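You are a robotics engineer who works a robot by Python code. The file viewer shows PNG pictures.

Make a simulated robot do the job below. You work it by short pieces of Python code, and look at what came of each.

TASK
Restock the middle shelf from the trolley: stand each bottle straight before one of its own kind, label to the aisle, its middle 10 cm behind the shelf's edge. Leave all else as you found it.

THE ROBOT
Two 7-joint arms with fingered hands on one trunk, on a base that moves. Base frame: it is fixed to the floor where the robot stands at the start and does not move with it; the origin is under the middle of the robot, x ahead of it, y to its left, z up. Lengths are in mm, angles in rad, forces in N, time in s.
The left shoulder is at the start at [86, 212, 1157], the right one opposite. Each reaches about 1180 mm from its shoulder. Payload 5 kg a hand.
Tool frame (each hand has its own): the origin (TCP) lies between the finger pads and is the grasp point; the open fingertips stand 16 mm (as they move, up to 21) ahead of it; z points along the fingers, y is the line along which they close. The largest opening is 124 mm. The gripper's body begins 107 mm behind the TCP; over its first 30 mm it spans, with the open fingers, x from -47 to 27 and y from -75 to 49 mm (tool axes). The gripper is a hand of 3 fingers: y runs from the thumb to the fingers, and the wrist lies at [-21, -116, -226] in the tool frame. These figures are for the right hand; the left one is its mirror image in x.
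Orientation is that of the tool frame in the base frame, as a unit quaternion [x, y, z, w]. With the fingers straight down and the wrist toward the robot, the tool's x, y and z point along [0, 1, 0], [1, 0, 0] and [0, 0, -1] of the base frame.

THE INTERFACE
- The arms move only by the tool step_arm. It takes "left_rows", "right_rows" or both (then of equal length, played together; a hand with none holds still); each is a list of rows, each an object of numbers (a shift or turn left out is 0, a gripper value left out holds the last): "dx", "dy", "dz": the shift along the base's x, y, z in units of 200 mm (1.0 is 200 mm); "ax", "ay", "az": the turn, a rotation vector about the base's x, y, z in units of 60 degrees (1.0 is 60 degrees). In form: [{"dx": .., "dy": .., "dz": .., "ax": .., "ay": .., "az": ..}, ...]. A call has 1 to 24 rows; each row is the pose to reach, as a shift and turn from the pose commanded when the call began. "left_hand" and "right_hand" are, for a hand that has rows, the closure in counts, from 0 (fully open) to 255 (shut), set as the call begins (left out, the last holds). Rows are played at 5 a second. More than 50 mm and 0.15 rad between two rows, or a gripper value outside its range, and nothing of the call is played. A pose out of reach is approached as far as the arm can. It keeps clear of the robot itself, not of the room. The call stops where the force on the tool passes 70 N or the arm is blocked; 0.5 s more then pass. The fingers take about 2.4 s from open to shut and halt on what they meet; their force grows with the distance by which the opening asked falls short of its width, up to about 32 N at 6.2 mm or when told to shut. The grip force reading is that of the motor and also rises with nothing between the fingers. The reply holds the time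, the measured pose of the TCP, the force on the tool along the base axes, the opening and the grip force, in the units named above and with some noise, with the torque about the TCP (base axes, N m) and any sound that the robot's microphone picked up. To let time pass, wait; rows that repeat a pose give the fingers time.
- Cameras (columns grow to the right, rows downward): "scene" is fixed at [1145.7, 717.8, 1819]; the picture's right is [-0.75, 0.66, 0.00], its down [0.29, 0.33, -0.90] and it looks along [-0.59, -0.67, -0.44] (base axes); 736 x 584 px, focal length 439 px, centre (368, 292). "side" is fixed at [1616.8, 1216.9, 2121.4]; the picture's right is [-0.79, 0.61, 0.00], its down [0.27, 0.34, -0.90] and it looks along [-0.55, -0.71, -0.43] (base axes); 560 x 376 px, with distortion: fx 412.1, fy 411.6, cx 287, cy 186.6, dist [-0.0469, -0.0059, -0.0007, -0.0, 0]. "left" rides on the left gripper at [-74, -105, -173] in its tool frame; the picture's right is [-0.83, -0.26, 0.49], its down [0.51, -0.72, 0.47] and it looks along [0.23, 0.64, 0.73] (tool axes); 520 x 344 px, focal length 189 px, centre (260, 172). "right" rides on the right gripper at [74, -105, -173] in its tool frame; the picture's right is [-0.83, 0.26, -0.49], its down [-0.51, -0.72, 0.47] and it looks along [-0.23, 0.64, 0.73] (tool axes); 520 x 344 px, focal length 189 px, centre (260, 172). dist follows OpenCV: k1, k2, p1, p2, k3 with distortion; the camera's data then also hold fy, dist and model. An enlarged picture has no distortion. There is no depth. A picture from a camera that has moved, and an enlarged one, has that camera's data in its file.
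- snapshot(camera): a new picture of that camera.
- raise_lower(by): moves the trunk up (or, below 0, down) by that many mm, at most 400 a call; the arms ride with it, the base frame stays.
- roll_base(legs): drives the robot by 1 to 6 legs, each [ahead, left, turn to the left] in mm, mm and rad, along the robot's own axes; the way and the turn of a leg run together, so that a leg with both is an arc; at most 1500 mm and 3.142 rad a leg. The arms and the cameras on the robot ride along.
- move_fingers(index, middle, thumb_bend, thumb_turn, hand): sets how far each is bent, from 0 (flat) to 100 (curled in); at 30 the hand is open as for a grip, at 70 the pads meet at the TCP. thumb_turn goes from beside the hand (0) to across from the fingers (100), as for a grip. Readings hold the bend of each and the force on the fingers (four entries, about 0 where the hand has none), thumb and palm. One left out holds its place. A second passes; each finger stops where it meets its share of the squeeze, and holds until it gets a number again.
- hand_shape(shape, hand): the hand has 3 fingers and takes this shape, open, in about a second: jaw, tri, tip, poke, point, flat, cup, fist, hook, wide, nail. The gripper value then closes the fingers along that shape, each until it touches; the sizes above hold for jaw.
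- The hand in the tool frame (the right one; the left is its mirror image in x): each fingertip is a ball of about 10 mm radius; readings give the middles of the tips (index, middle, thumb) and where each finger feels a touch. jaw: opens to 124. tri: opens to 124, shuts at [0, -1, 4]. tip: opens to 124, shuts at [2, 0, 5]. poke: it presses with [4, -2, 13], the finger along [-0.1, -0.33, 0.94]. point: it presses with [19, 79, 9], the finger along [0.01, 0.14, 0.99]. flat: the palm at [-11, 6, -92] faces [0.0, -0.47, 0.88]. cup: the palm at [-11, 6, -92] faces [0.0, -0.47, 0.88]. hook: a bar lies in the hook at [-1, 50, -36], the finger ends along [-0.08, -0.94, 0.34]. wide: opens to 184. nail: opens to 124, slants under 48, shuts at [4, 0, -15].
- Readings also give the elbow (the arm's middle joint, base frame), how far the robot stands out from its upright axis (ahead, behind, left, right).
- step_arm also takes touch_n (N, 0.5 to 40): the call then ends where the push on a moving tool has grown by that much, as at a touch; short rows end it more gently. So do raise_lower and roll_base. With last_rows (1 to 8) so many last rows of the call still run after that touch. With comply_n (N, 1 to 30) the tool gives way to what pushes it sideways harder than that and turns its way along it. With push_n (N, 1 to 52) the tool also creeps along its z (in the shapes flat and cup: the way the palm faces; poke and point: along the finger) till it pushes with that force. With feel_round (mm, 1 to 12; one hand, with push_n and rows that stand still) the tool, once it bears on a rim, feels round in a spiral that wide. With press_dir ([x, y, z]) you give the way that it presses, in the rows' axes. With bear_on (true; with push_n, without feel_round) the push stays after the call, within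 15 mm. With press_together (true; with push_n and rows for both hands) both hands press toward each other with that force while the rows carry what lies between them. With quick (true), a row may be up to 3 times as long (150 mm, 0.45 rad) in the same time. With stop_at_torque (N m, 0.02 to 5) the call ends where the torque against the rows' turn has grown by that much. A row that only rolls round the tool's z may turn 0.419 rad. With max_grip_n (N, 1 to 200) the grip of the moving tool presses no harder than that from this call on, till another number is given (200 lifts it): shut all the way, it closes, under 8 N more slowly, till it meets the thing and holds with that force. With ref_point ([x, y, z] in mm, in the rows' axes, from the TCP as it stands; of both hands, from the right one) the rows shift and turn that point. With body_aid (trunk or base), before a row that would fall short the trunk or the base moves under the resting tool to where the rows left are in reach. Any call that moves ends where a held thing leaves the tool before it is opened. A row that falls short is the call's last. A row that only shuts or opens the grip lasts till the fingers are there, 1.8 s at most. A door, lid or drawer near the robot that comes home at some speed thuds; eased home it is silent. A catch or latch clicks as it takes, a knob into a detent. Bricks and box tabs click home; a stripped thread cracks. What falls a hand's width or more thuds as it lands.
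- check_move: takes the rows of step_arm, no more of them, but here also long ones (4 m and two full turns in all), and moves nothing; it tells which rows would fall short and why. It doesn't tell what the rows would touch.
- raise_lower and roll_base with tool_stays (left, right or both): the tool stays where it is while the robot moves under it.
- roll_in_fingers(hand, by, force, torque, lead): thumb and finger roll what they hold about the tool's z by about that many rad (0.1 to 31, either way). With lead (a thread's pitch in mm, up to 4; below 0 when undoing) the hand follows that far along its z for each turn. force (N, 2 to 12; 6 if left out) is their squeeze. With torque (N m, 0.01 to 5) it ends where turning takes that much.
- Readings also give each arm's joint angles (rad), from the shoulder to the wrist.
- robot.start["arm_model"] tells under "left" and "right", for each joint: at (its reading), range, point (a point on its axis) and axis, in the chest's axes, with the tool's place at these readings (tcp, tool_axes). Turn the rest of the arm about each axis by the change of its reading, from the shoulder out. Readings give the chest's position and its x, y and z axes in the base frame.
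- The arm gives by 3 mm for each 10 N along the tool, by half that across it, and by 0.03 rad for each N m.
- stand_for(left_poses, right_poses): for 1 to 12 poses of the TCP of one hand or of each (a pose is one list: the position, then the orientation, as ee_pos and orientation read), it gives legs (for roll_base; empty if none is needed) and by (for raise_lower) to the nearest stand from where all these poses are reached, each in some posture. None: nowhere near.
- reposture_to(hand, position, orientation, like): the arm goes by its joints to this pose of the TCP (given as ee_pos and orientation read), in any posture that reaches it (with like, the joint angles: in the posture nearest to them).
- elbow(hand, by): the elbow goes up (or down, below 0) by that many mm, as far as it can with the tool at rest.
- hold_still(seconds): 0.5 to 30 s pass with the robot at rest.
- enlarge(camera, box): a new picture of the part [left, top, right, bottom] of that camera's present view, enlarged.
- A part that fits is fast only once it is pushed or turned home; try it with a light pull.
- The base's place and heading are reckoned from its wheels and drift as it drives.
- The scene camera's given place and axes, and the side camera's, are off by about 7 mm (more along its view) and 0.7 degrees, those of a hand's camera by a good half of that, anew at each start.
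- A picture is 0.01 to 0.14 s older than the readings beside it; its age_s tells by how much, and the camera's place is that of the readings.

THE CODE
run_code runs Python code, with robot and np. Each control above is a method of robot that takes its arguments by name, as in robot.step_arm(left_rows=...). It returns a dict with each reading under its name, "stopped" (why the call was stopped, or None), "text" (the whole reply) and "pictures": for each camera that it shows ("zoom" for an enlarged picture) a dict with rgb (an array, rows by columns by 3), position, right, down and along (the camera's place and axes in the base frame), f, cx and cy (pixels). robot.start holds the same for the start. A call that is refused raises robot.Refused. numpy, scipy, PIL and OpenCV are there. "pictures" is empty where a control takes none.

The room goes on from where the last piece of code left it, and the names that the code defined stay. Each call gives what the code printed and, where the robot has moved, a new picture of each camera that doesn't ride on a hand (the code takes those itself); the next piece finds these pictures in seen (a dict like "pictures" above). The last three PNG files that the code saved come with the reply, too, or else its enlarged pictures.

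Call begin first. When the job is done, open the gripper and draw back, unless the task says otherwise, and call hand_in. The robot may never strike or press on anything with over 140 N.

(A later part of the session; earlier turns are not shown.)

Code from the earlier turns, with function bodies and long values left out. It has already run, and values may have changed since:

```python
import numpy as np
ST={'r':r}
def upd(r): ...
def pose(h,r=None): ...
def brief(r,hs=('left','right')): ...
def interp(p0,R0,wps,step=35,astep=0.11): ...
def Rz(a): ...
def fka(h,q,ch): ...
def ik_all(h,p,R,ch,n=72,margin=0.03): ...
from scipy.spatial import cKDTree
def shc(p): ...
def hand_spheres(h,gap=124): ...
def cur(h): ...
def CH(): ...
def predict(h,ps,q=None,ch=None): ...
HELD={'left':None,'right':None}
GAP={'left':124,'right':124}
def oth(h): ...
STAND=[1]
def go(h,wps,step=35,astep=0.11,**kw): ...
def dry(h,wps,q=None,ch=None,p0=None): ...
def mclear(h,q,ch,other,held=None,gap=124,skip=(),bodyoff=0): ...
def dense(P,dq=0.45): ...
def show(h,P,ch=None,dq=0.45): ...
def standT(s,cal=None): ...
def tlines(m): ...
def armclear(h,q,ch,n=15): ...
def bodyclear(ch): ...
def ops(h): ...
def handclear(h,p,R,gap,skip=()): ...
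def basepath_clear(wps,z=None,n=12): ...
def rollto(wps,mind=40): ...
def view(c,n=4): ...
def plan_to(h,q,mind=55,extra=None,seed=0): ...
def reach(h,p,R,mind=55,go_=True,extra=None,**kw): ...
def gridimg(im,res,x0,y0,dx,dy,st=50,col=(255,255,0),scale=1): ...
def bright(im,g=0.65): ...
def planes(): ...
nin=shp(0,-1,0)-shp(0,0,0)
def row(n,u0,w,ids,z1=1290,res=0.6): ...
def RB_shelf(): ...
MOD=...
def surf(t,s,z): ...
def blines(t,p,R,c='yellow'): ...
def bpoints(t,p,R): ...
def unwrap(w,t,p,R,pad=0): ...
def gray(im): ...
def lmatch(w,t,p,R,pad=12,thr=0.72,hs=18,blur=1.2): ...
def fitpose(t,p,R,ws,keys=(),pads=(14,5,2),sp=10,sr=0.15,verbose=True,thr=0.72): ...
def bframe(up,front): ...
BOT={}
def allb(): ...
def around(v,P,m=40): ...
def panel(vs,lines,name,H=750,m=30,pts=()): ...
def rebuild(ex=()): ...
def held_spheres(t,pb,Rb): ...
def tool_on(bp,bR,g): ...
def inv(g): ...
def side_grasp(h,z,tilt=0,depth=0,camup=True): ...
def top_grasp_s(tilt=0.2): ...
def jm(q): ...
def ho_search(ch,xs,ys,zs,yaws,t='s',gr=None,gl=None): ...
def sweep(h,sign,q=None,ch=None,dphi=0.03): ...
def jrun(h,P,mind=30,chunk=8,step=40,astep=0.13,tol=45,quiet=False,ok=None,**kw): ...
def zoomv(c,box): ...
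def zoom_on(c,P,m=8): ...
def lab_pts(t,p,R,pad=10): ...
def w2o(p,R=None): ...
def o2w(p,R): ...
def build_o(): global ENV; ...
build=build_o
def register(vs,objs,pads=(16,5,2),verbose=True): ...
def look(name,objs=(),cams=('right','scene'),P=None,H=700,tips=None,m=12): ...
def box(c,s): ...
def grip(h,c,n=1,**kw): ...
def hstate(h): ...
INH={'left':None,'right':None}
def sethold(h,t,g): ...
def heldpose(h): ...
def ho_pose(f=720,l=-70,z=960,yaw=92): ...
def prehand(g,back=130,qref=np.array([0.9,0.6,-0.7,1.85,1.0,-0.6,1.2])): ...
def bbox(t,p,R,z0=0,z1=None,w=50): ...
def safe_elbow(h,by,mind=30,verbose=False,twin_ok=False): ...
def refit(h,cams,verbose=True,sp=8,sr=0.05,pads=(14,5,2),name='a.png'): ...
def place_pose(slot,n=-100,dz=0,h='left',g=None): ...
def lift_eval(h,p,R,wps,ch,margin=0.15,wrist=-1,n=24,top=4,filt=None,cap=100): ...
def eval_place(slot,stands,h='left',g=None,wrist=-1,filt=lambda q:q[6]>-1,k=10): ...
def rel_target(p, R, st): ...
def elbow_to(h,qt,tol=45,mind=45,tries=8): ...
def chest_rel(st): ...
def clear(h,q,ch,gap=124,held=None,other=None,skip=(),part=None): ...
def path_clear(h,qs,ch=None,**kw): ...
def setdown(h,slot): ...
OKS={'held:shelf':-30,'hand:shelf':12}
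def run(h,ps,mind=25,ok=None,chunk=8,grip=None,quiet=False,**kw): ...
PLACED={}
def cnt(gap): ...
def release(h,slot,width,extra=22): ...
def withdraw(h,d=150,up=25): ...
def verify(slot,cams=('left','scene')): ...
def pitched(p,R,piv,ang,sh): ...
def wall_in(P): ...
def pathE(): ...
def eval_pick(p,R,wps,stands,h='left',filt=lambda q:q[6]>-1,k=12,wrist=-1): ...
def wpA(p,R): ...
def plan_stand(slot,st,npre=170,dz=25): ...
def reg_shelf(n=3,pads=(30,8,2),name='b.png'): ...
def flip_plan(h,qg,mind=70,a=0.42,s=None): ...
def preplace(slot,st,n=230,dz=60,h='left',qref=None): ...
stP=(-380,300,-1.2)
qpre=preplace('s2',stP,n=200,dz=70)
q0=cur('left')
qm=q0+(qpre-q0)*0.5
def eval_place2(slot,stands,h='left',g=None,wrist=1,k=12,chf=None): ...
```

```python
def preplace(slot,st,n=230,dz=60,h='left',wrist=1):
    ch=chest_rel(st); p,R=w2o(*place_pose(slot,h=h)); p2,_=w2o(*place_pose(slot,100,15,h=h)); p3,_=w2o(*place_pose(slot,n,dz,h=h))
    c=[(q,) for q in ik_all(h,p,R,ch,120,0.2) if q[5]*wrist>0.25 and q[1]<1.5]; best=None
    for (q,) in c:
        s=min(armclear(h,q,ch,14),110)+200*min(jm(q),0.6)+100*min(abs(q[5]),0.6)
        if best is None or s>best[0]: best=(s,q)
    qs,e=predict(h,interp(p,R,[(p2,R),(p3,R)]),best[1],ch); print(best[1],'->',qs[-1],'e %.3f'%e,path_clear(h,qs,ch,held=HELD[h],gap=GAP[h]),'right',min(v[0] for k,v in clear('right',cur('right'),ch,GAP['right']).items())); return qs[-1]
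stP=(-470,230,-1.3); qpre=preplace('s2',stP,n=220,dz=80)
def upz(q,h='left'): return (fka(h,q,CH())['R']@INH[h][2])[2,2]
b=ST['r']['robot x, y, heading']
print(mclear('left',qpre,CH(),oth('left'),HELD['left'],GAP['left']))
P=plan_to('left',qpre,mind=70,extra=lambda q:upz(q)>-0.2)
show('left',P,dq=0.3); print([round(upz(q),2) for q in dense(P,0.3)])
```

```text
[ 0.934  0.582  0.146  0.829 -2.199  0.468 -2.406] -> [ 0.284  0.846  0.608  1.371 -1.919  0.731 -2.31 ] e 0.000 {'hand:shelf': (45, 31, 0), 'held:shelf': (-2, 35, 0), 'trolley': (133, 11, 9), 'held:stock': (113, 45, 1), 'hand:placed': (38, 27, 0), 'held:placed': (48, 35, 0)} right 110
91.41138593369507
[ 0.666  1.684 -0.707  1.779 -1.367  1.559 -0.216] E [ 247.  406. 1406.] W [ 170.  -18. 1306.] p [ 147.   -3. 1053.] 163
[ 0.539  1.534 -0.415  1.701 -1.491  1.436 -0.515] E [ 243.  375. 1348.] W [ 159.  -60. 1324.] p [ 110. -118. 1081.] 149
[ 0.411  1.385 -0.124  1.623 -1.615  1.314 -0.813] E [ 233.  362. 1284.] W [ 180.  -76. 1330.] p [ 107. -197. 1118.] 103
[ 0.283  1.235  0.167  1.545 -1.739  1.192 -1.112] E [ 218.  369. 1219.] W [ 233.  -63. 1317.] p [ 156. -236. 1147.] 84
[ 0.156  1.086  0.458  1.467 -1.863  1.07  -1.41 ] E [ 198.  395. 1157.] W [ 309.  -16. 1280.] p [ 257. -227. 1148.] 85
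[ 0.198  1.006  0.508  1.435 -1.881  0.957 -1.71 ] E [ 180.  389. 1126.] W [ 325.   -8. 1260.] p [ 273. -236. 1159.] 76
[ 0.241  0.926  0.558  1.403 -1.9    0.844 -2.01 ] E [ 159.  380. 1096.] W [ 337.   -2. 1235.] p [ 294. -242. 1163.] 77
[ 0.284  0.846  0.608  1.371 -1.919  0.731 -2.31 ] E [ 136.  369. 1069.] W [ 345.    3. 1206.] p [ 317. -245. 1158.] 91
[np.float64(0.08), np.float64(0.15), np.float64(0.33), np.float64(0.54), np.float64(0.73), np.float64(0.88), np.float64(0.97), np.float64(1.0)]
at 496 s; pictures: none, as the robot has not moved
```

```python
r=jrun('left',P,mind=45,chunk=6); hstate('left'); print(heldpose('left'))
```

```text
6/24 elbow 7->7 (None) dq 0.28
  11/24 elbow 65->11 (True) dq 0.04
  13/24 elbow 65->4 (True) dq 0.02
  19/24 elbow 43->43 (None) dq 0.12
  24/24 elbow 76->76 (False) dq 0.18
t 507.1 stopped None base [-430.3, 519.2, -1.697] chest [-431.4, 520.4, 1368.0] pitch -1.3
  left p [319.0, -246.9, 1156.5] q [0.709, 0.381, -0.525, 0.276] F [-0.7, -0.3, -4.8] T [0.0, 0.02, 0.01] gap 74.8 ff [19.8, 10.7, 0.0, 0.0, 30.6, 0.0]
     j [0.127, 0.998, 0.503, 1.374, -1.766, 0.548, -2.22] elbow [178.6, 406.0, 1119.9]
  >> left_touch: [[-8.1, 41.8, 5.2], [17.0, 44.9, 4.8], [0.8, -43.8, 4.4]]
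left gap 74.8 grasp 32.5 ff [19.8, 10.7, 0.0, 0.0, 30.6, 0.0] tips [[-7.7, 49.4, 4.7], [15.3, 50.7, 5.6], [1.5, -50.5, 3.1]] touch [[-8.1, 41.8, 5.2], [17.0, 44.9, 4.8], [0.8, -43.8, 4.4]] F [-0.7, -0.3, -4.8] T [0.0, 0.02, 0.01] stopped None
('s', array([ 326.966, -236.318, 1087.137]), array([[-0.842, -0.54 ,  0.003],
       [ 0.54 , -0.842, -0.001],
       [ 0.003,  0.001,  1.   ]]))
at 507 s; pictures: scene, side
```

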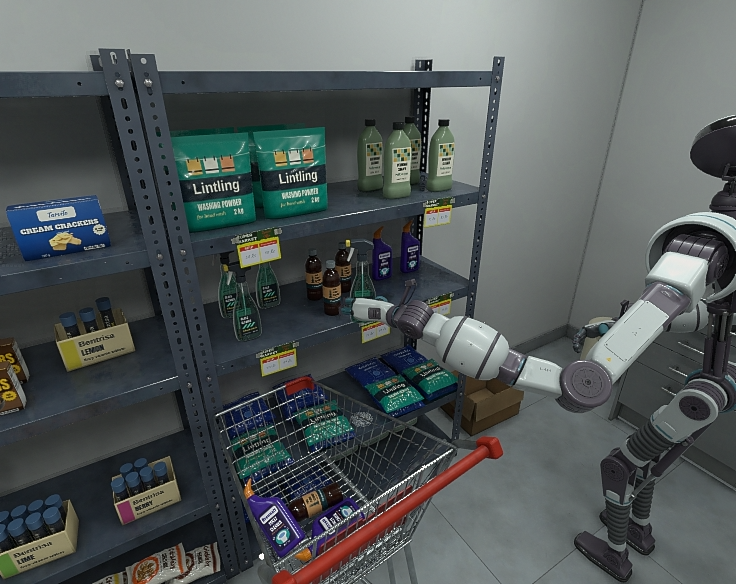

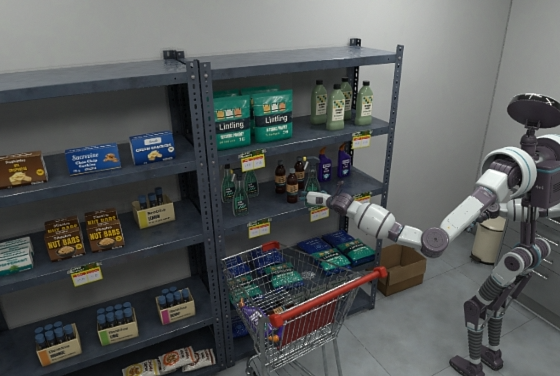

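```python
b=ST['r']['robot x, y, heading']
r=rollto([(b[0],b[1],-1.3),(-465,235,-1.3)]); build(); brief(r,('left',))
reg_shelf()
pf,Rf=refit('left',('left','scene','side'),sp=6,sr=0.06)
hp=heldpose('left'); print(shc(hp[1]),RB_shelf().T@hp[2])
ws=look('a.png',[hp],cams=('left','scene','side'),P=bbox(*hp,w=70),H=700,m=3)
```

```text
{'left': (52, 'trolley', 12, [-442.92, 415.85, -1.3]), 'right': (107, 'hand:shelf', 28, [-465.0, 235.0, -1.3]), 'body': (255, [-465.0, 235.0, -1.3])}
stand 19 [-463.9, 232.3, -1.3]
t 511.5 stopped None base [-463.9, 232.3, -1.3] chest [-462.5, 235.7, 1368.7] pitch 2.8
  left p [525.9, -180.4, 1157.3] q [0.619, 0.514, -0.46, 0.374] F [0.5, 0.2, -5.3] T [0.01, -0.03, 0.03] gap 74.8 ff [19.2, 10.4, 0.1, 0.0, 29.7, 0.1]
     j [0.127, 0.998, 0.503, 1.374, -1.766, 0.548, -2.22] elbow [147.1, 365.9, 1118.7]
  >> left_touch: [[-8.3, 41.6, 5.1], [15.3, 44.3, 4.7], [1.0, -42.8, 4.3]]
stand 19 [ 4.706  4.299 12.561] dz -0.9 shift at objects [3.  6.6 0. ] [(163, 0.38), (196, 0.26), (18, 0.47), (187, 0.16)]
s base [ 533.5 -156.9 1088.8] up [ 0.005 -0.042  0.999] front [0.244 0.969 0.04 ] n [(56, 0.13), (18, 0.11)] keys []
change [-2.7 -1.2  0.8] [ 2.4  0.1 -4. ]
[-129.871  236.267 1088.786] [[ 0.997  0.074 -0.012]
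 [-0.074  0.996  0.041]
 [ 0.015 -0.04   0.999]]
at 511 s; pictures: scene, side, b.png
```

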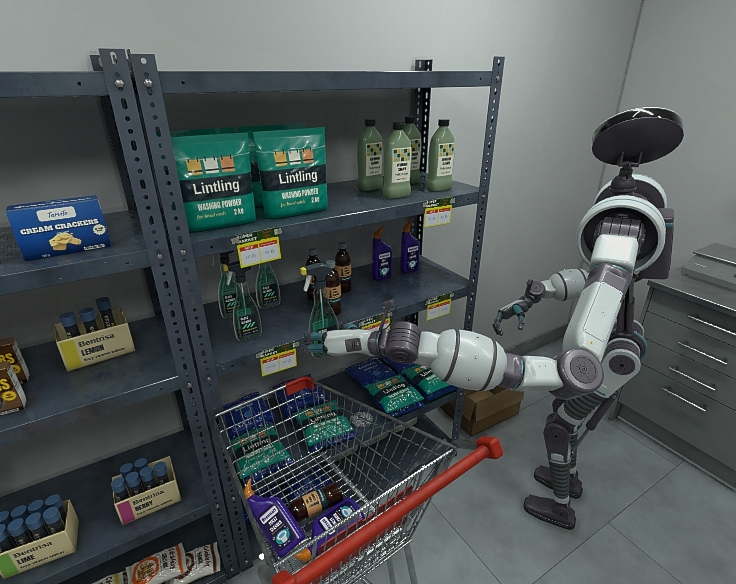

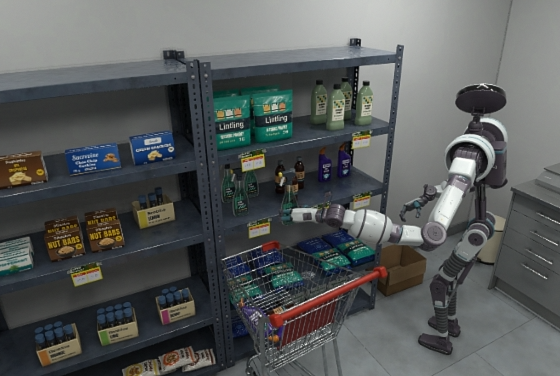

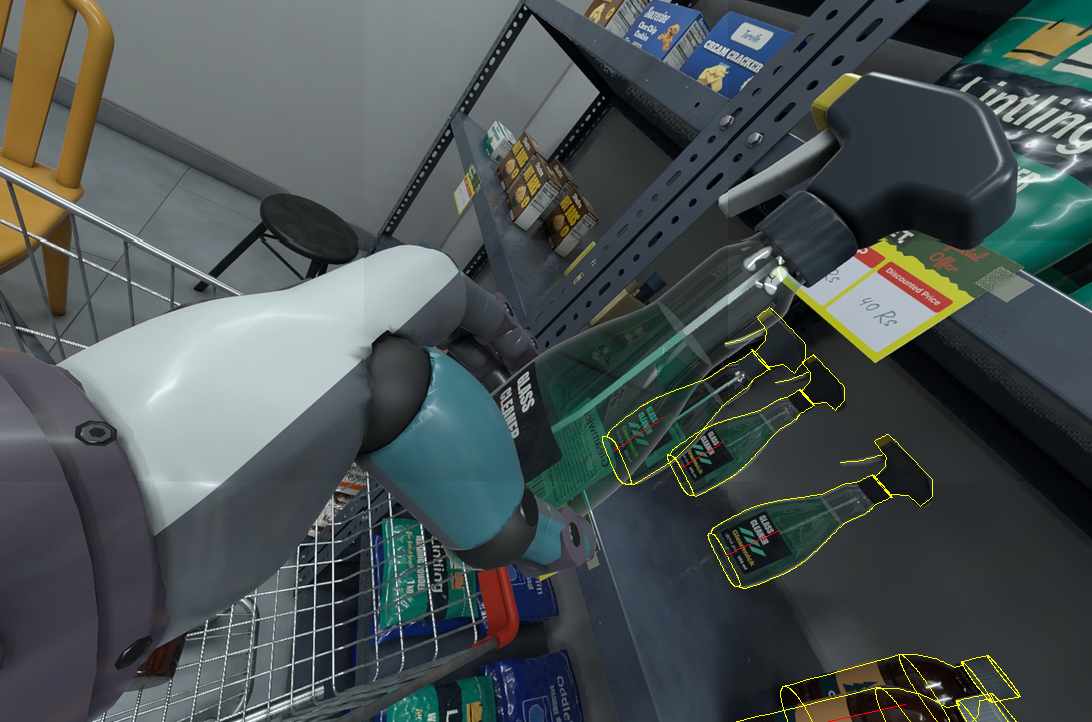

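```python
ws=look('c.png',[hp],cams=('left','scene','side'),P=bbox(*hp,w=70),H=700,m=3)
print([w['rgb'].shape for w in ws])
```

```text
[(344, 520, 3), (584, 736, 3), (375, 560, 3)]
at 511 s; pictures: none, as the robot has not moved
```

```python
ws=look('a.png',[hp],cams=('left','scene'),P=bbox(*hp,w=70),H=700,m=3)
ws2=look('c.png',[hp],cams=('side',),P=bbox(*hp,w=70),H=700,m=3)
```

```text
at 511 s; pictures: a.png, c.png
```

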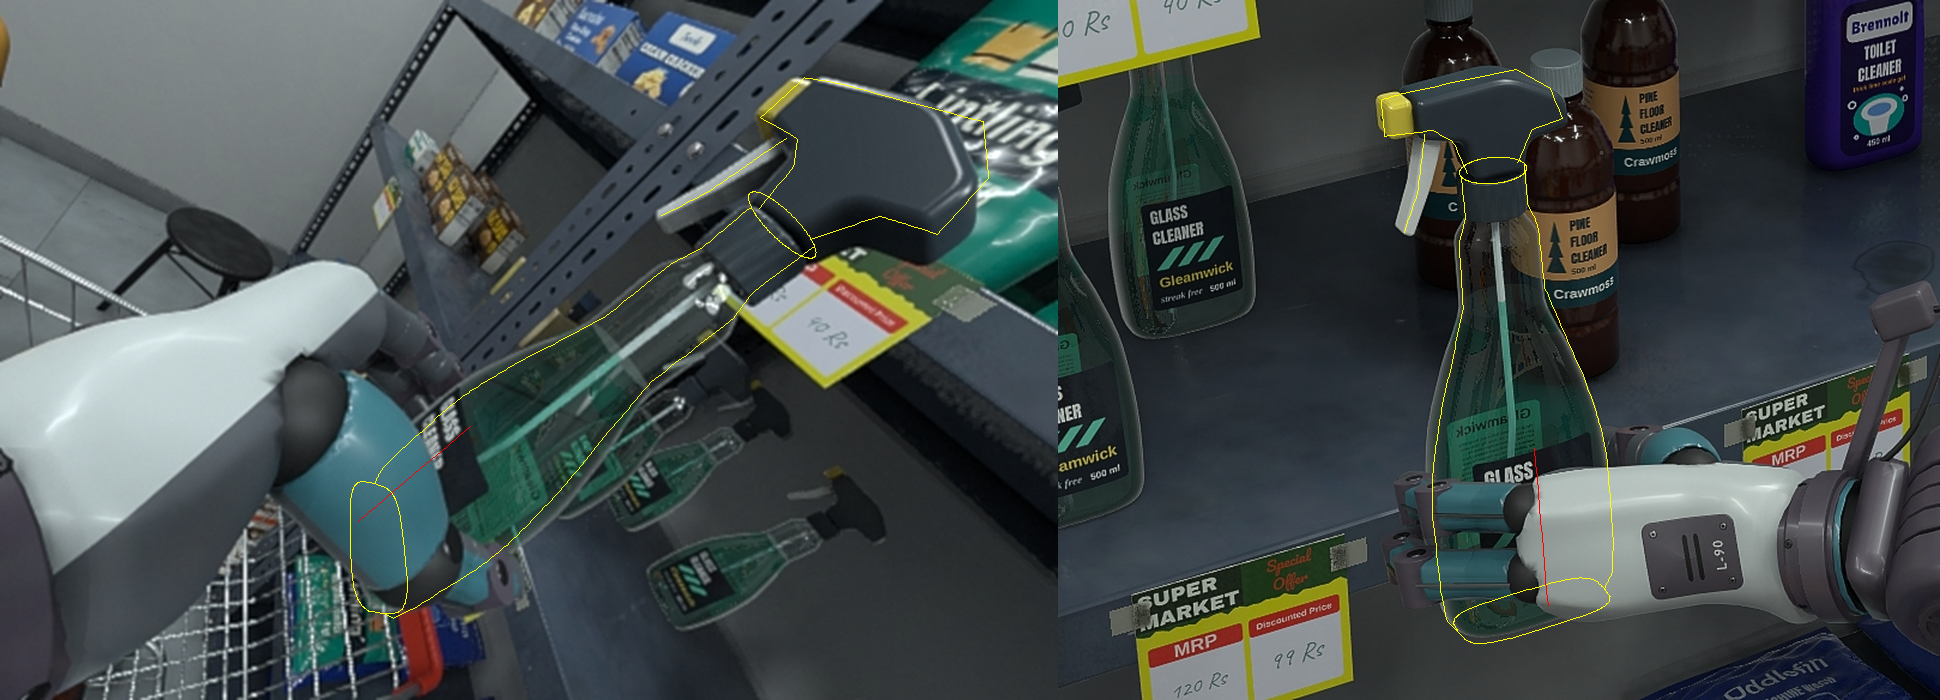

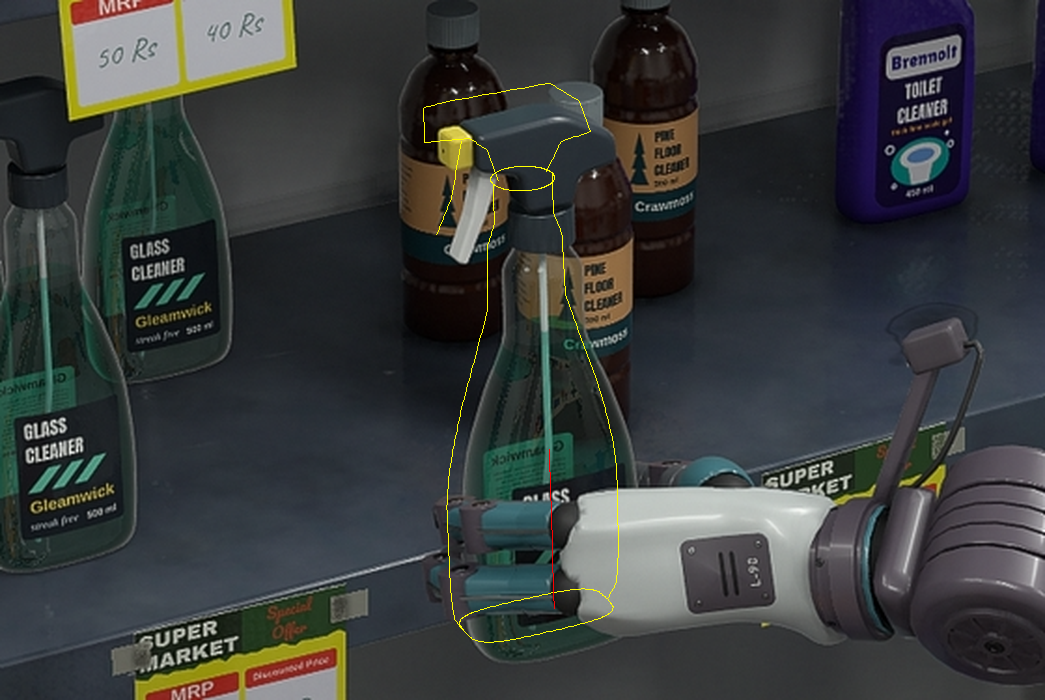

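```python
pA=w2o(*place_pose('s2',120,14)); pB=w2o(*place_pose('s2',45,10)); pC=w2o(*place_pose('s2',-101,10))
dry('left',[pA,pB,pC])
r=go('left',[pA],step=25,chunk=5,ok=OKS)
r=go('left',[pB],step=15,ok=OKS,touch_n=4)
pf,Rf=refit('left',('left','scene'),sp=3,sr=0.02)
hp=heldpose('left'); print(shc(hp[1]),RB_shelf().T@hp[2])
ws=look('a.png',[hp],cams=('left','scene'),P=bbox(*hp,w=70),H=700,m=3)
```

```text
err 0.000 q [ 0.9    0.614  0.006  0.911 -2.426  0.362 -2.001] E [  88.   73. 1094.] {'shelf': (132, 13, 11), 'hand:shelf': (52, 31, 8), 'held:shelf': (4, 35, 9), 'trolley': (115, 11, 0), 'hand:stock': (137, 22, 11), 'held:stock': (107, 45, 9), 'hand:placed': (29, 32, 11), 'held:placed': (45, 35, 11)}
pred err 0.000 q [ 0.373  0.847  0.266  1.315 -2.161  0.418 -1.974] E [ 123.  281. 1067.] {'hand:shelf': (126, 22, 5), 'held:shelf': (96, 43, 5), 'trolley': (111, 11, 0)}
t 513.6 stopped None base [-463.9, 232.3, -1.3] chest [-462.2, 234.9, 1370.3] pitch 2.8
  left p [495.1, -292.4, 1090.1] q [0.596, 0.524, -0.455, 0.404] F [0.9, 0.5, -5.9] T [0.0, 0.0, 0.0] gap 74.7 ff [19.3, 10.8, 0.0, 0.0, 30.2, 0.0]
     j [0.382, 0.852, 0.253, 1.299, -2.138, 0.414, -1.998] elbow [124.4, 280.3, 1070.4]
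  >> left_touch: [[-8.1, 42.0, 4.5], [16.9, 44.4, 5.4], [-0.4, -43.1, 3.7]]
pred err 0.000 q [ 0.555  0.763  0.172  1.217 -2.284  0.426 -1.965] E [ 112.  210. 1062.] {'hand:shelf': (66, 31, 4), 'held:shelf': (27, 35, 4), 'trolley': (146, 12, 0), 'held:stock': (138, 45, 4), 'hand:placed': (117, 27, 4), 'held:placed': (119, 35, 4)}
t 517.0 stopped None base [-463.9, 232.3, -1.3] chest [-463.1, 234.2, 1368.4] pitch 2.8
  left p [478.7, -361.0, 1088.6] q [0.592, 0.528, -0.456, 0.404] F [0.5, -0.2, -5.1] T [-0.02, 0.01, -0.01] gap 75.2 ff [18.4, 10.6, 0.1, 0.0, 29.1, 0.0]
     j [0.553, 0.757, 0.187, 1.229, -2.295, 0.436, -1.957] elbow [110.1, 209.6, 1059.8]
  >> left_touch: [[-7.7, 42.3, 4.7], [16.9, 43.6, 4.3], [1.8, -43.1, 4.6]]
s base [ 488.9 -342.5 1017.6] up [ 0.003 -0.002  1.   ] front [0.161 0.987 0.002] n [(54, 0.11), (21, 0.08)] keys []
change [ 0.4 -1.5 -2.2] [ 0.  -0.2  0.5]
[-142.027   45.751 1017.641] [[ 1.    -0.01  -0.003]
 [ 0.01   1.     0.002]
 [ 0.003 -0.002  1.   ]]
at 517 s; pictures: scene, side, a.png
```

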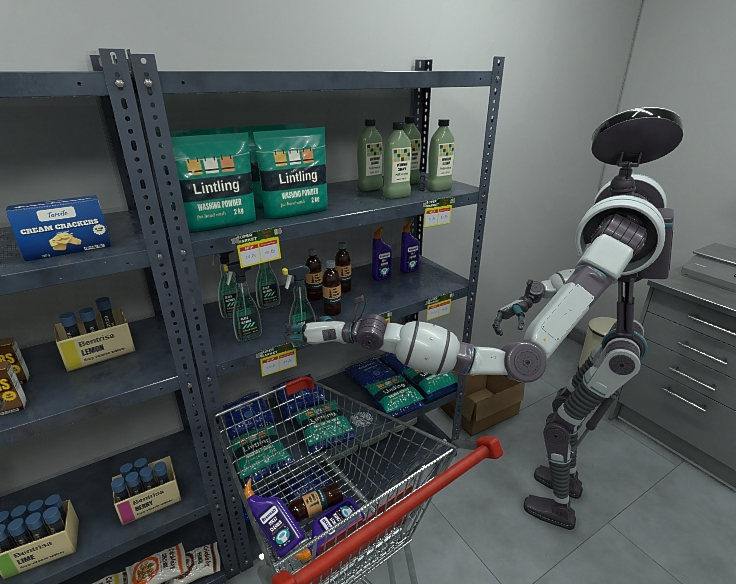

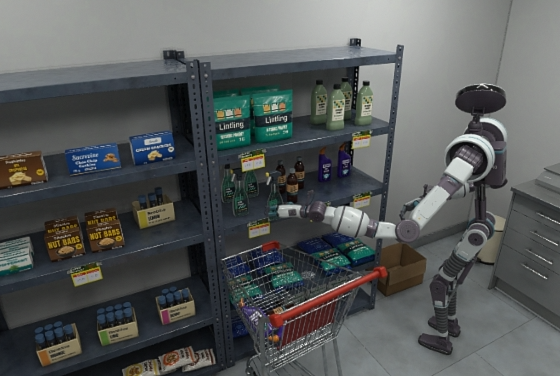

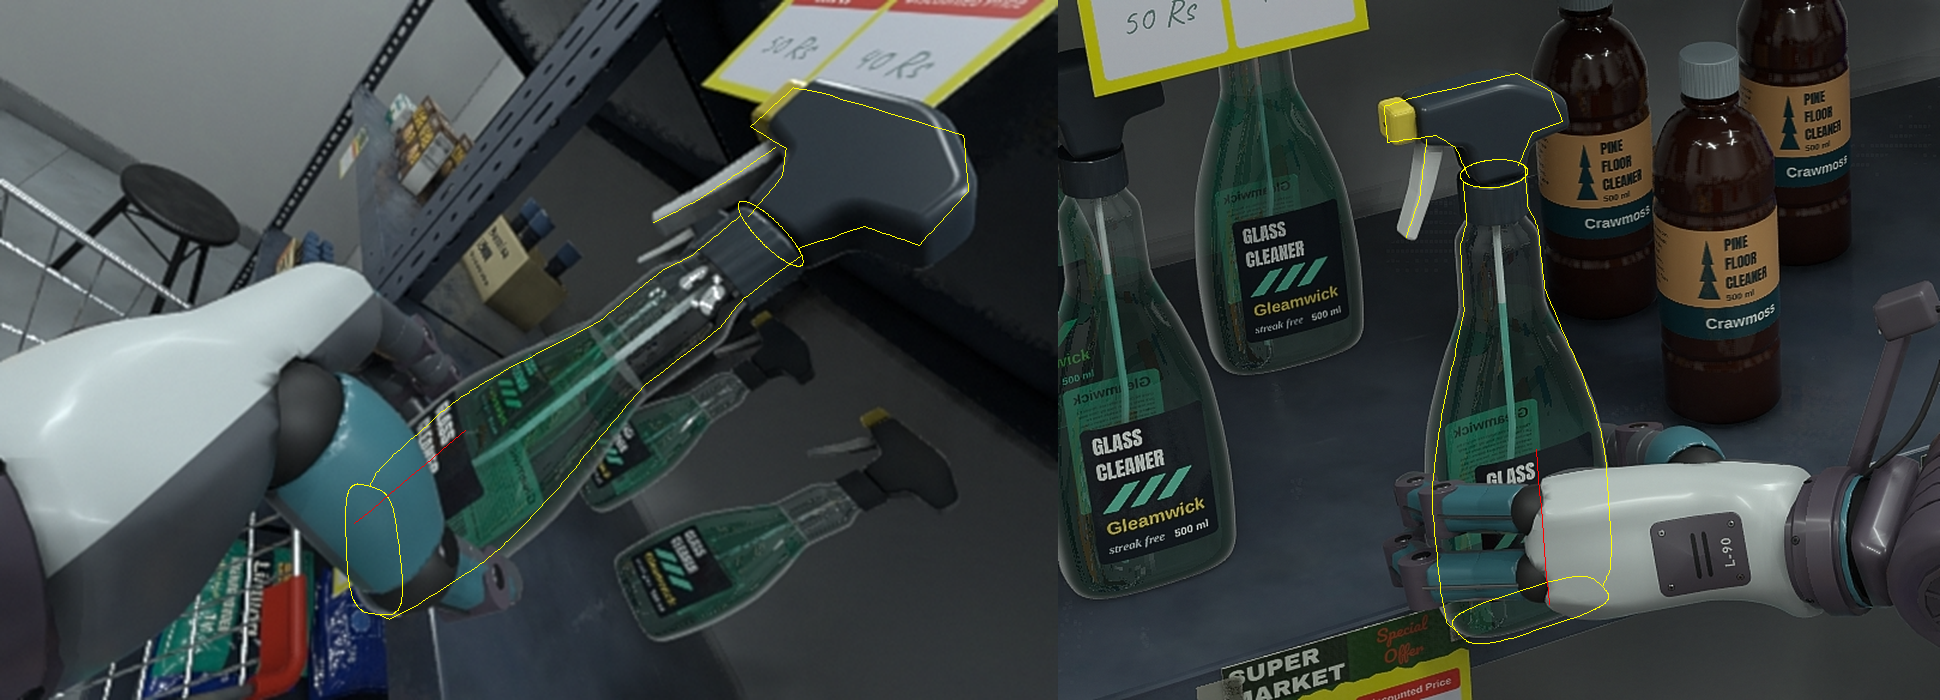

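```python
pC=w2o(*place_pose('s2',-100,9))
r=go('left',[pC],step=10,ok=OKS,touch_n=3,chunk=8)
hp=heldpose('left'); print(shc(hp[1]),RB_shelf().T@hp[2])
if not r['stopped']:
    r=setdown('left','s2')
hp=heldpose('left')
ws=look('a.png',[hp,PLACED['s1']],cams=('left','scene'),P=bbox(*hp,w=110),H=700,m=3,tips=('left',))
```

```text
pred err 0.001 q [ 0.893  0.618  0.017  0.921 -2.396  0.374 -2.03 ] E [  89.   75. 1092.] {'shelf': (135, 13, 14), 'hand:shelf': (52, 31, 4), 'held:shelf': (3, 35, 4), 'hand:stock': (140, 22, 14), 'held:stock': (108, 45, 8), 'hand:placed': (30, 32, 14), 'held:placed': (45, 35, 13)}
t 523.9 stopped None base [-463.9, 232.3, -1.3] chest [-463.4, 234.2, 1368.6] pitch 2.8
  left p [452.1, -505.8, 1088.9] q [0.594, 0.524, -0.457, 0.405] F [-0.5, 0.0, -5.5] T [-0.01, -0.01, -0.01] gap 75.2 ff [18.5, 10.4, 0.0, 0.0, 29.0, 0.1]
     j [0.895, 0.62, 0.003, 0.916, -2.409, 0.361, -2.005] elbow [91.5, 76.6, 1093.3]
  >> left_touch: [[-7.7, 42.3, 4.4], [17.2, 44.1, 5.2], [1.3, -44.3, 3.8]]
[-141.161 -101.691 1017.923] [[ 1.    -0.003  0.003]
 [ 0.004  1.    -0.002]
 [-0.003  0.002  1.   ]]
TOUCH at [455.0, -503.8, 1078.9] F [-0.5, -1.1, -2.5] stopped in row 11 (l of 14 rows left 0
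mean force [-0.52, -0.45, -2.01] T [0.03, -0.05, -0.02] bottle [-138.7  -99.3 1007.9] up [-0.002  0.003  1.   ]
at 528 s; pictures: scene, side, a.png
```

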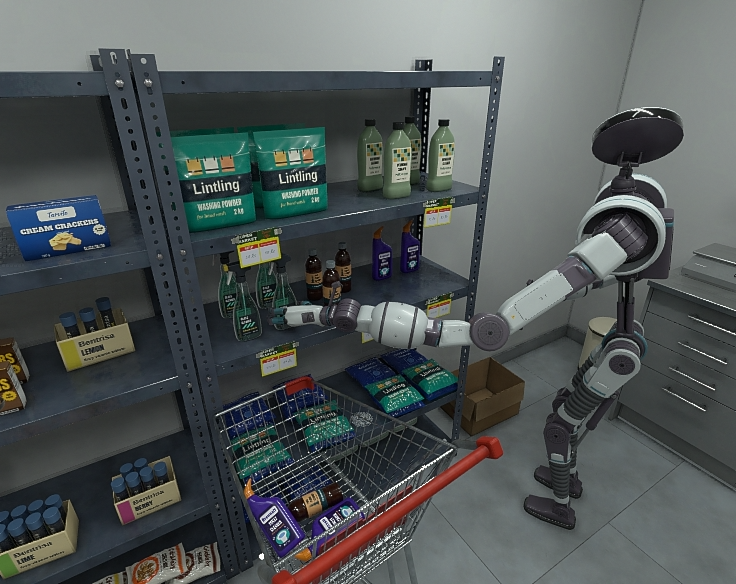

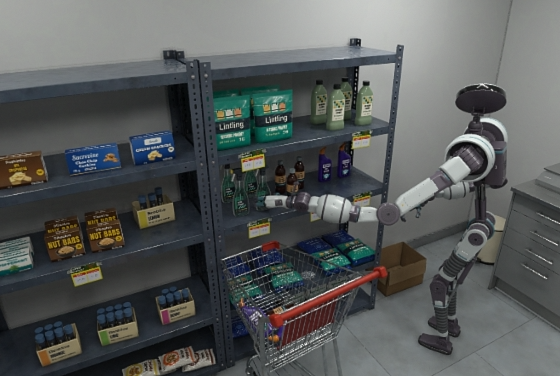

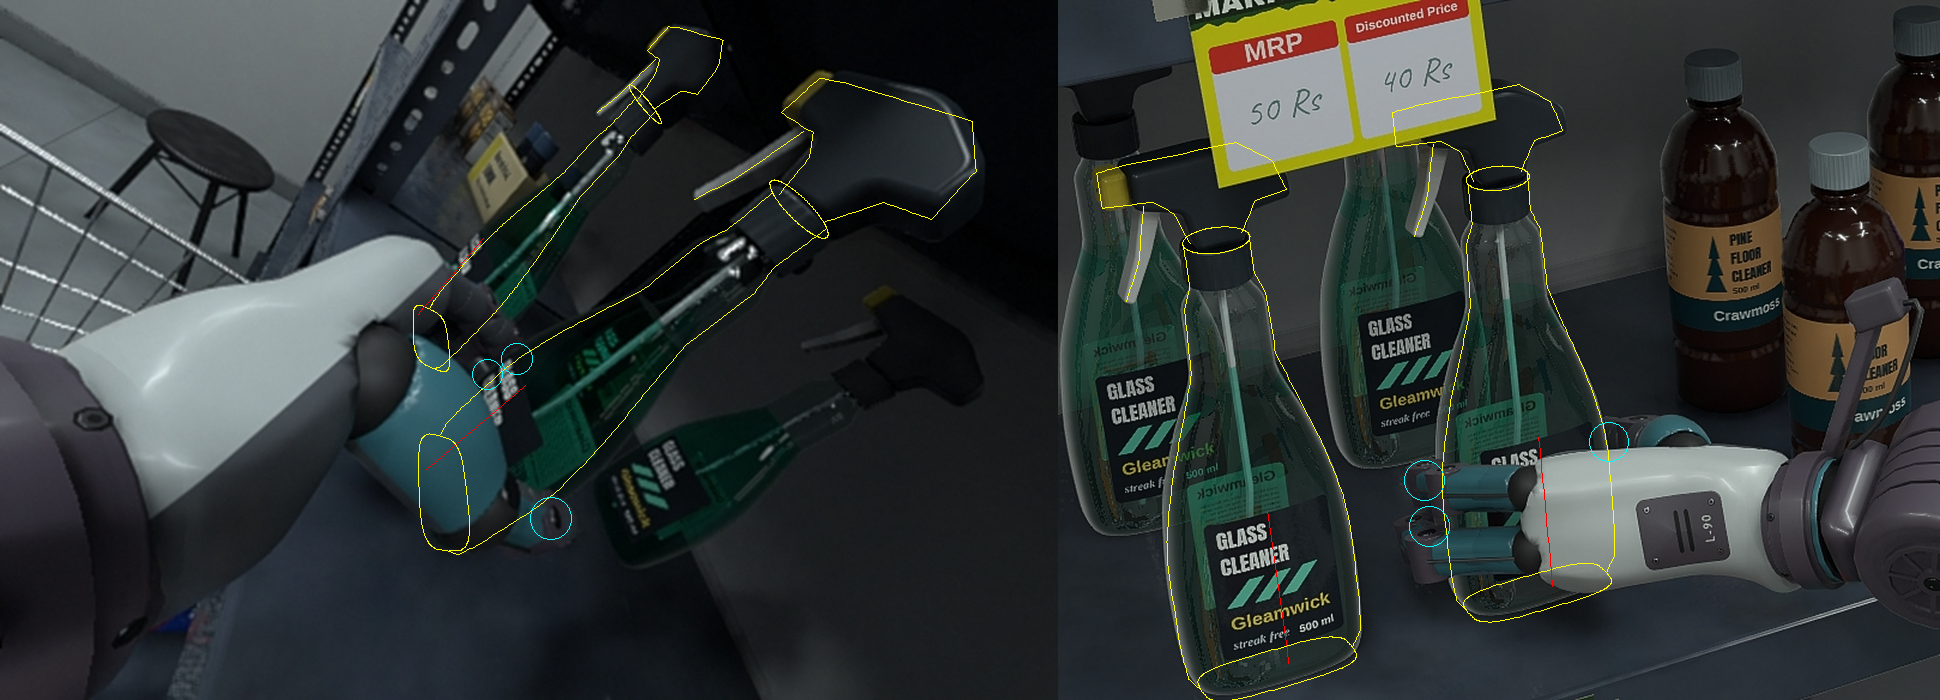

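```python
p,R=pose('left')
r=go('left',[(p+[0,0,-0.8],R)],step=0.4,ok=OKS,quiet=True,touch_n=4)
r=upd(robot.hold_still(seconds=0.6)); print(r['left_mean force'])
release('left','s2',87,extra=20)
OKS2=dict(OKS); OKS2['hand:placed']=10
p,R=pose('left'); Q,t=standT(STAND[0]); o=-Q.T@nin
r=go('left',[(p+o*40+[0,0,3],R)],step=8,ok=OKS2,touch_n=2.5,quiet=True); assert not r['stopped']
r=go('left',[(p+o*160+[0,0,25],R)],step=20,chunk=4,ok=OKS2,mind=30)
verify('s2')
```

```text
[-0.42, -0.16, -2.85]
left gap 80.9 grasp 5.1 ff [5.9, 3.0, 0.1, 0.0, 8.8, 0.0] tips [[-9.3, 48.6, 4.8], [16.2, 51.6, 5.4], [0.6, -52.0, 3.0]] touch [[-8.3, 42.8, 5.0], [15.7, 44.0, 3.6], [0.8, -42.8, 4.0]] F [0.3, -1.2, -0.2] T [-0.01, 0.02, -0.05] stopped None
left gap 105.6 grasp 0.1 ff [0.0, 0.0, 0.1, 0.1, 0.0, 0.1] tips [[-9.2, 63.1, 4.8], [16.0, 63.3, 4.3], [-0.2, -65.2, 2.5]] touch None F [-0.1, 0.0, 0.6] T [0.0, -0.02, -0.02] stopped None
pred err 0.000 q [ 0.523  0.802  0.18   1.251 -2.261  0.436 -1.934] E [ 121.  229. 1068.] {'hand:shelf': (48, 31, 0), 'hand:placed': (38, 27, 0)}
t 537.6 stopped None base [-463.9, 232.3, -1.3] chest [-463.4, 236.4, 1370.1] pitch 2.8
  left p [484.9, -346.9, 1101.3] q [0.594, 0.523, -0.458, 0.404] F [0.1, -0.8, 0.3] T [0.0, 0.01, 0.01] gap 105.6 ff [0.0, 0.0, 0.1, 0.0, 0.0, 0.0]
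     j [0.525, 0.812, 0.168, 1.241, -2.234, 0.428, -1.951] elbow [121.2, 228.6, 1072.3]
s base [ 467.7 -485.2 1007.1] up [-0.002 -0.01   1.   ] front [0.149 0.989 0.01 ] n [(193, 0.19), (179, 0.81)] keys []
s2 lateral 2.0 depth 99.5 base z 1007.1 tilt 0.6 yaw 1.3
at 538 s; pictures: scene, side, a.png
```

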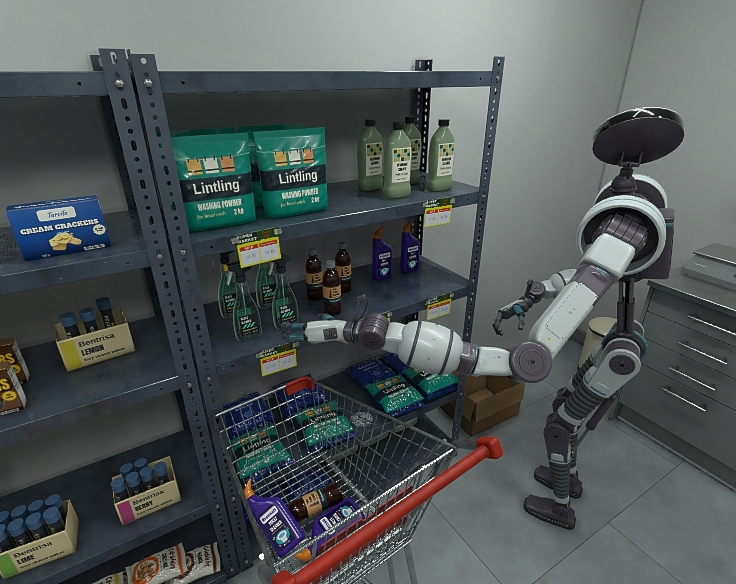

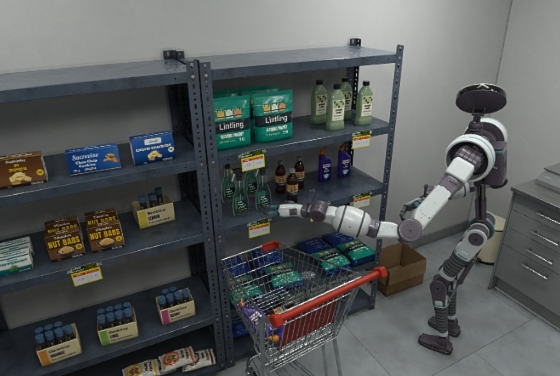

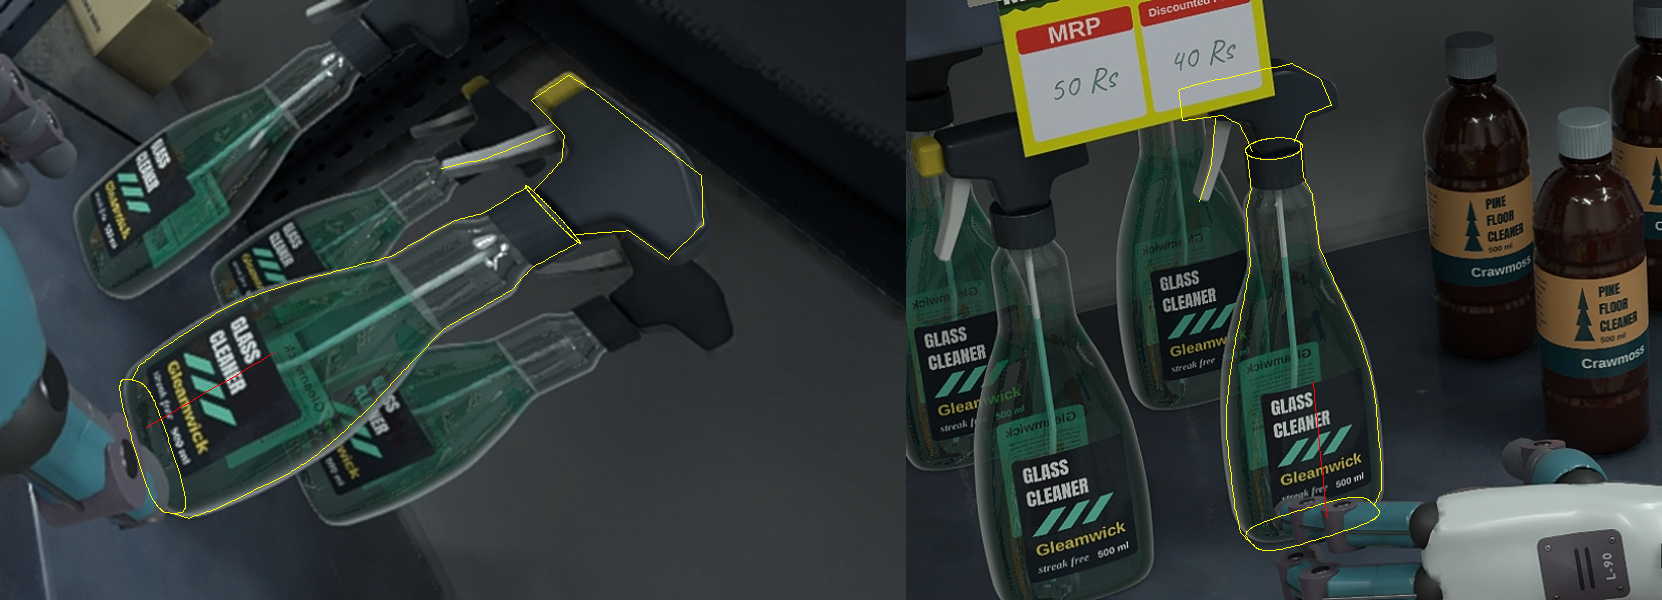

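```python
print(MOD['p']['sec'],MOD['b']['sec'])
rebuild(ex=('D',))
tD,pD,RD=BOT['D']
Cpts=cKDTree(bpoints(*BOT['C']))
for zb in (80,88,100):
  for roll in (0,0.15,0.3,0.45):
    for sg in (1,):
        g=side_grasp('left',zb,0.25,1); Rr=Rz(roll*sg); g=(Rr@g[0],Rr@g[1])
        p,R=tool_on(pD,RD,g); H=hand_spheres('left',74); A=H[:,:3]@R.T+p
        tips=np.array([[-8,45,5],[16,45,5],[0,-47,4]])@R.T+p
        print(zb,roll,'tipz',tips[:,2].round(),'tip-C',(Cpts.query(tips[:2])[0]-10).round(),{n:round((t.query(w2o(A.T.T[0:1][0])[None])[0]).min()) for n,t in ()},{n:round((t.query(np.array([w2o(a) for a in A]))[0]-H[:,3]).min()) for n,t in ENV.items() if n in('trolley','bottles','shelf')})
```

```text
[(0, 0, 38, 18), (6, 0, 41.5, 21), (128, 0, 41.5, 21), (145, -5, 36.5, 20), (160, -14, 27, 19), (175, -21, 20, 17), (191, -24, 16, 15), (191.1, -24, 14, 14), (209, -24, 14, 14)] [(0, 0, 28, 28), (6, 0, 32, 32), (140, 0, 32, 32), (155, 0, 28.5, 28.5), (168, 0, 22, 22), (177, 0, 13, 13), (185, 0, 13, 13), (185.1, 0, 15.5, 15.5), (207, 0, 15.5, 15.5)]
80 0 tipz [600. 606. 612.] tip-C [-4. -8.] {} {'shelf': 188, 'trolley': 16, 'bottles': -10}
80 0.15 tipz [607. 613. 605.] tip-C [-5. -7.] {} {'shelf': 166, 'trolley': 12, 'bottles': -8}
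80 0.3 tipz [614. 620. 598.] tip-C [-3. -2.] {} {'shelf': 144, 'trolley': 5, 'bottles': -5}
80 0.45 tipz [620. 626. 592.] tip-C [1. 4.] {} {'shelf': 126, 'trolley': -2, 'bottles': 0}
88 0 tipz [600. 606. 612.] tip-C [-4. -6.] {} {'shelf': 187, 'trolley': 15, 'bottles': -8}
88 0.15 tipz [607. 613. 605.] tip-C [-4. -5.] {} {'shelf': 161, 'trolley': 12, 'bottles': -6}
88 0.3 tipz [614. 620. 598.] tip-C [-2. -1.] {} {'shelf': 138, 'trolley': 5, 'bottles': -3}
88 0.45 tipz [620. 626. 592.] tip-C [2. 5.] {} {'shelf': 120, 'trolley': -2, 'bottles': 1}
100 0 tipz [600. 606. 612.] tip-C [-1. -5.] {} {'shelf': 181, 'trolley': 15, 'bottles': -7}
100 0.15 tipz [607. 613. 605.] tip-C [-2. -4.] {} {'shelf': 153, 'trolley': 11, 'bottles': -5}
100 0.3 tipz [613. 619. 598.] tip-C [-0.  0.] {} {'shelf': 130, 'trolley': 5, 'bottles': -1}
100 0.45 tipz [620. 626. 591.] tip-C [4. 6.] {} {'shelf': 111, 'trolley': -2, 'bottles': 3}
at 538 s; pictures: none, as the robot has not moved
```

```python
def rollg(g,roll): Rr=Rz(roll); return (Rr@g[0],Rr@g[1])
gD2=rollg(side_grasp('left',104,0.25,1),0.15)
def pathD(g=None,b=None):
    t,p,R=b or BOT['D']; g=g or gD2; u=R[:,2]*[1,1,0]
    EXD=[(0,u*0+[0,0,2]),(-0.22,u*0+[0,0,2]),(-0.22,-u*45+[0,0,3]),(-0.22,-u*58+[0,-5,30]),(-0.15,-u*45+[0,-5,120]),(0.0,-u*10+[0,0,280])]
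    return [tool_on(*pitched(p,R,np.array([0,31,145.]),a,np.array(s,float)),g) for a,s in EXD]
def eval_pick2(p,R,wps,stands,h='left',k=10,wrist=1):
    out=[]
    for st in stands:
        ch=chest_rel(st); bc=bodyclear(ch); rc=min(v[0] for kk,v in clear('right',cur('right'),ch,GAP['right']).items())
        if bc<90 or rc<60: continue
        b=lift_eval(h,p,R,wps,ch,n=36,top=3,wrist=wrist)
        if b[2] is not None: out.append((min(b[0],100)+200*min(b[1],0.45),st,round(bc),rc,round(b[0]),round(b[1],2),b[2],b[3],fka(h,b[2],ch)['E'].round()))
    out.sort(key=lambda a:-a[0])
    for a in out[:k]: print(*a[1:])
wpD=[w2o(*x) for x in pathD()]
for x in wpD: print(x[0].round(), round(handclear('left',*x,60)))
eval_pick2(*w2o(*tool_on(*BOT['D'][1:],gD2)),wpD,[(x,y,th) for x in (-100,-40,30,90) for y in (200,260,330) for th in (-1.5,-1.7,-1.9)])
```

```text
[ 658. -123.  613.] 2
[ 665. -124.  621.] 4
[ 622. -113.  622.] 0
[ 609. -115.  649.] 22
[ 619. -118.  737.] 78
[ 648. -120.  891.] 146
(-100, 200, -1.9) 295 80 93 0.5 [ 0.593  1.272 -1.75   0.861 -0.98   1.161 -0.701] [ 0.774  1.85  -1.581  1.518 -1.219  1.395 -0.491] [ 499.  -89. 1204.]
(-40, 260, -1.9) 242 149 85 0.45 [ 0.257  1.215 -0.984  0.918 -1.412  1.381 -0.51 ] [ 0.109  1.849 -0.988  1.555 -1.059  1.319 -0.426] [ 560.    2. 1174.]
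(-40, 200, -1.9) 249 90 81 0.49 [-0.084  1.239 -0.658  1.071 -1.483  1.341 -0.456] [-0.339  2.032 -0.917  1.669 -0.759  1.    -0.614] [ 584.  -10. 1188.]
(-40, 200, -1.7) 241 81 82 0.41 [ 0.447  1.16  -1.062  1.013 -1.607  1.459 -0.451] [ 0.423  1.69  -0.968  1.623 -1.365  1.579 -0.287] [ 582.   28. 1159.]
(30, 260, -1.9) 173 171 73 0.53 [ 0.283  1.254 -1.044  1.124 -1.406  1.337 -0.335] [ 0.228  1.839 -1.009  1.709 -1.128  1.337 -0.248] [ 636.   -2. 1191.]
(30, 330, -1.9) 166 232 80 0.41 [ 0.604  1.176 -1.344  0.922 -1.327  1.395 -0.414] [ 0.699  1.68  -1.225  1.555 -1.265  1.595 -0.203] [ 600.   17. 1172.]
(30, 200, -1.9) 180 116 70 0.45 [-0.228  1.187 -0.418  1.256 -1.623  1.407 -0.284] [-0.446  2.118 -0.822  1.821 -0.714  0.901 -0.528] [ 656.   18. 1177.]
(90, 330, -1.9) 107 232 69 0.44 [ 0.463  1.168 -1.091  1.076 -1.463  1.443 -0.259] [ 0.47   1.675 -0.986  1.668 -1.244  1.565 -0.078] [ 666.   36. 1163.]
(30, 200, -1.7) 172 123 70 0.42 [ 0.462  1.184 -1.117  1.2   -1.595  1.434 -0.281] [ 0.5    1.676 -1.008  1.772 -1.374  1.585 -0.126] [ 657.   28. 1169.]
(90, 260, -1.9) 114 199 64 0.5 [ 0.126  1.213 -0.785  1.258 -1.538  1.403 -0.19 ] [-0.014  1.881 -0.794  1.821 -1.079  1.253 -0.151] [ 697.   20. 1174.]
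at 538 s; pictures: none, as the robot has not moved
```

```python
p,R=pose('left'); Q,t=standT(STAND[0]); o=-Q.T@nin
r=go('left',[(p+o*200+[-40,0,90],R)],step=30,chunk=4,mind=40)
stD=(-70,240,-1.9)
def hover_q(st,pw,Rw,off=(-10,10,410),h='left',wps=None,wrist=1):
    ch=chest_rel(st); pg,Rg=w2o(pw,Rw)
    b=lift_eval(h,pg,Rg,wps or [(pg+[0,0,200],Rg)],ch,n=72,top=6,wrist=wrist); print(b)
    qs,e=predict(h,interp(pg,Rg,[(pg+np.array(off),Rg)]),b[2],ch); print('e %.3f'%e,qs[-1],path_clear(h,qs,ch,gap=80)); return qs[-1]
qhov=hover_q(stD,*tool_on(*BOT['D'][1:],gD2),wps=wpD)
b=ST['r']['robot x, y, heading']
for wps in ([(-470,480,b[2]),(-470,480,-1.7)],[(-500,520,b[2]),(-500,520,-1.7)],[(b[0],b[1],-1.4),(-450,520,-1.4),(-450,520,-1.75)]):
    print(basepath_clear(wps))
```

```text
pred err 0.000 q [-0.027  0.925  0.668  1.611 -2.036  0.565 -1.915] E [ 119.  407. 1096.] {'hand:shelf': (112, 31, 0), 'trolley': (122, 11, 7), 'hand:placed': (149, 22, 0)}
t 540.7 stopped None base [-463.9, 232.3, -1.3] chest [-463.1, 234.6, 1368.6] pitch 2.8
  left p [482.0, -152.0, 1191.5] q [0.594, 0.524, -0.459, 0.404] F [0.6, -0.5, -0.1] T [0.03, 0.0, 0.03] gap 105.6 ff [0.0, 0.0, 0.0, 0.0, 0.0, 0.0]
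     j [-0.005, 0.911, 0.674, 1.609, -2.037, 0.586, -1.936] elbow [118.2, 402.7, 1092.0]
(np.float64(89.41216596043418), np.float64(0.5238630532159791), array([ 0.448,  1.255, -1.387,  0.875, -1.194,  1.273, -0.601]), array([ 0.486,  1.825, -1.299,  1.525, -1.155,  1.384, -0.449]))
e 0.000 [ 0.546  2.038 -1.256  1.659 -1.108  1.506 -0.477] {'hand:shelf': (123, 14, 3), 'trolley': (131, 12, 0), 'hand:trolley': (44, 22, 0), 'hand:bottles': (18, 27, 0)}
{'left': (95, 'trolley', 12, [-466.67, 344.89, -1.3]), 'right': (98, 'furn', 7, [-470.0, 480.0, -1.55]), 'body': (288, [-464.45, 254.82, -1.3])}
{'left': (103, 'trolley', 12, [-477.03, 336.92, -1.3]), 'right': (66, 'furn', 7, [-500.0, 520.0, -1.59]), 'body': (291, [-467.18, 258.45, -1.3])}
{'left': (92, 'trolley', 12, [-453.79, 441.54, -1.4]), 'right': (110, 'hand:shelf', 29, [-463.9, 232.3, -1.31]), 'body': (267, [-463.9, 232.3, -1.31])}
at 541 s; pictures: scene, side
```

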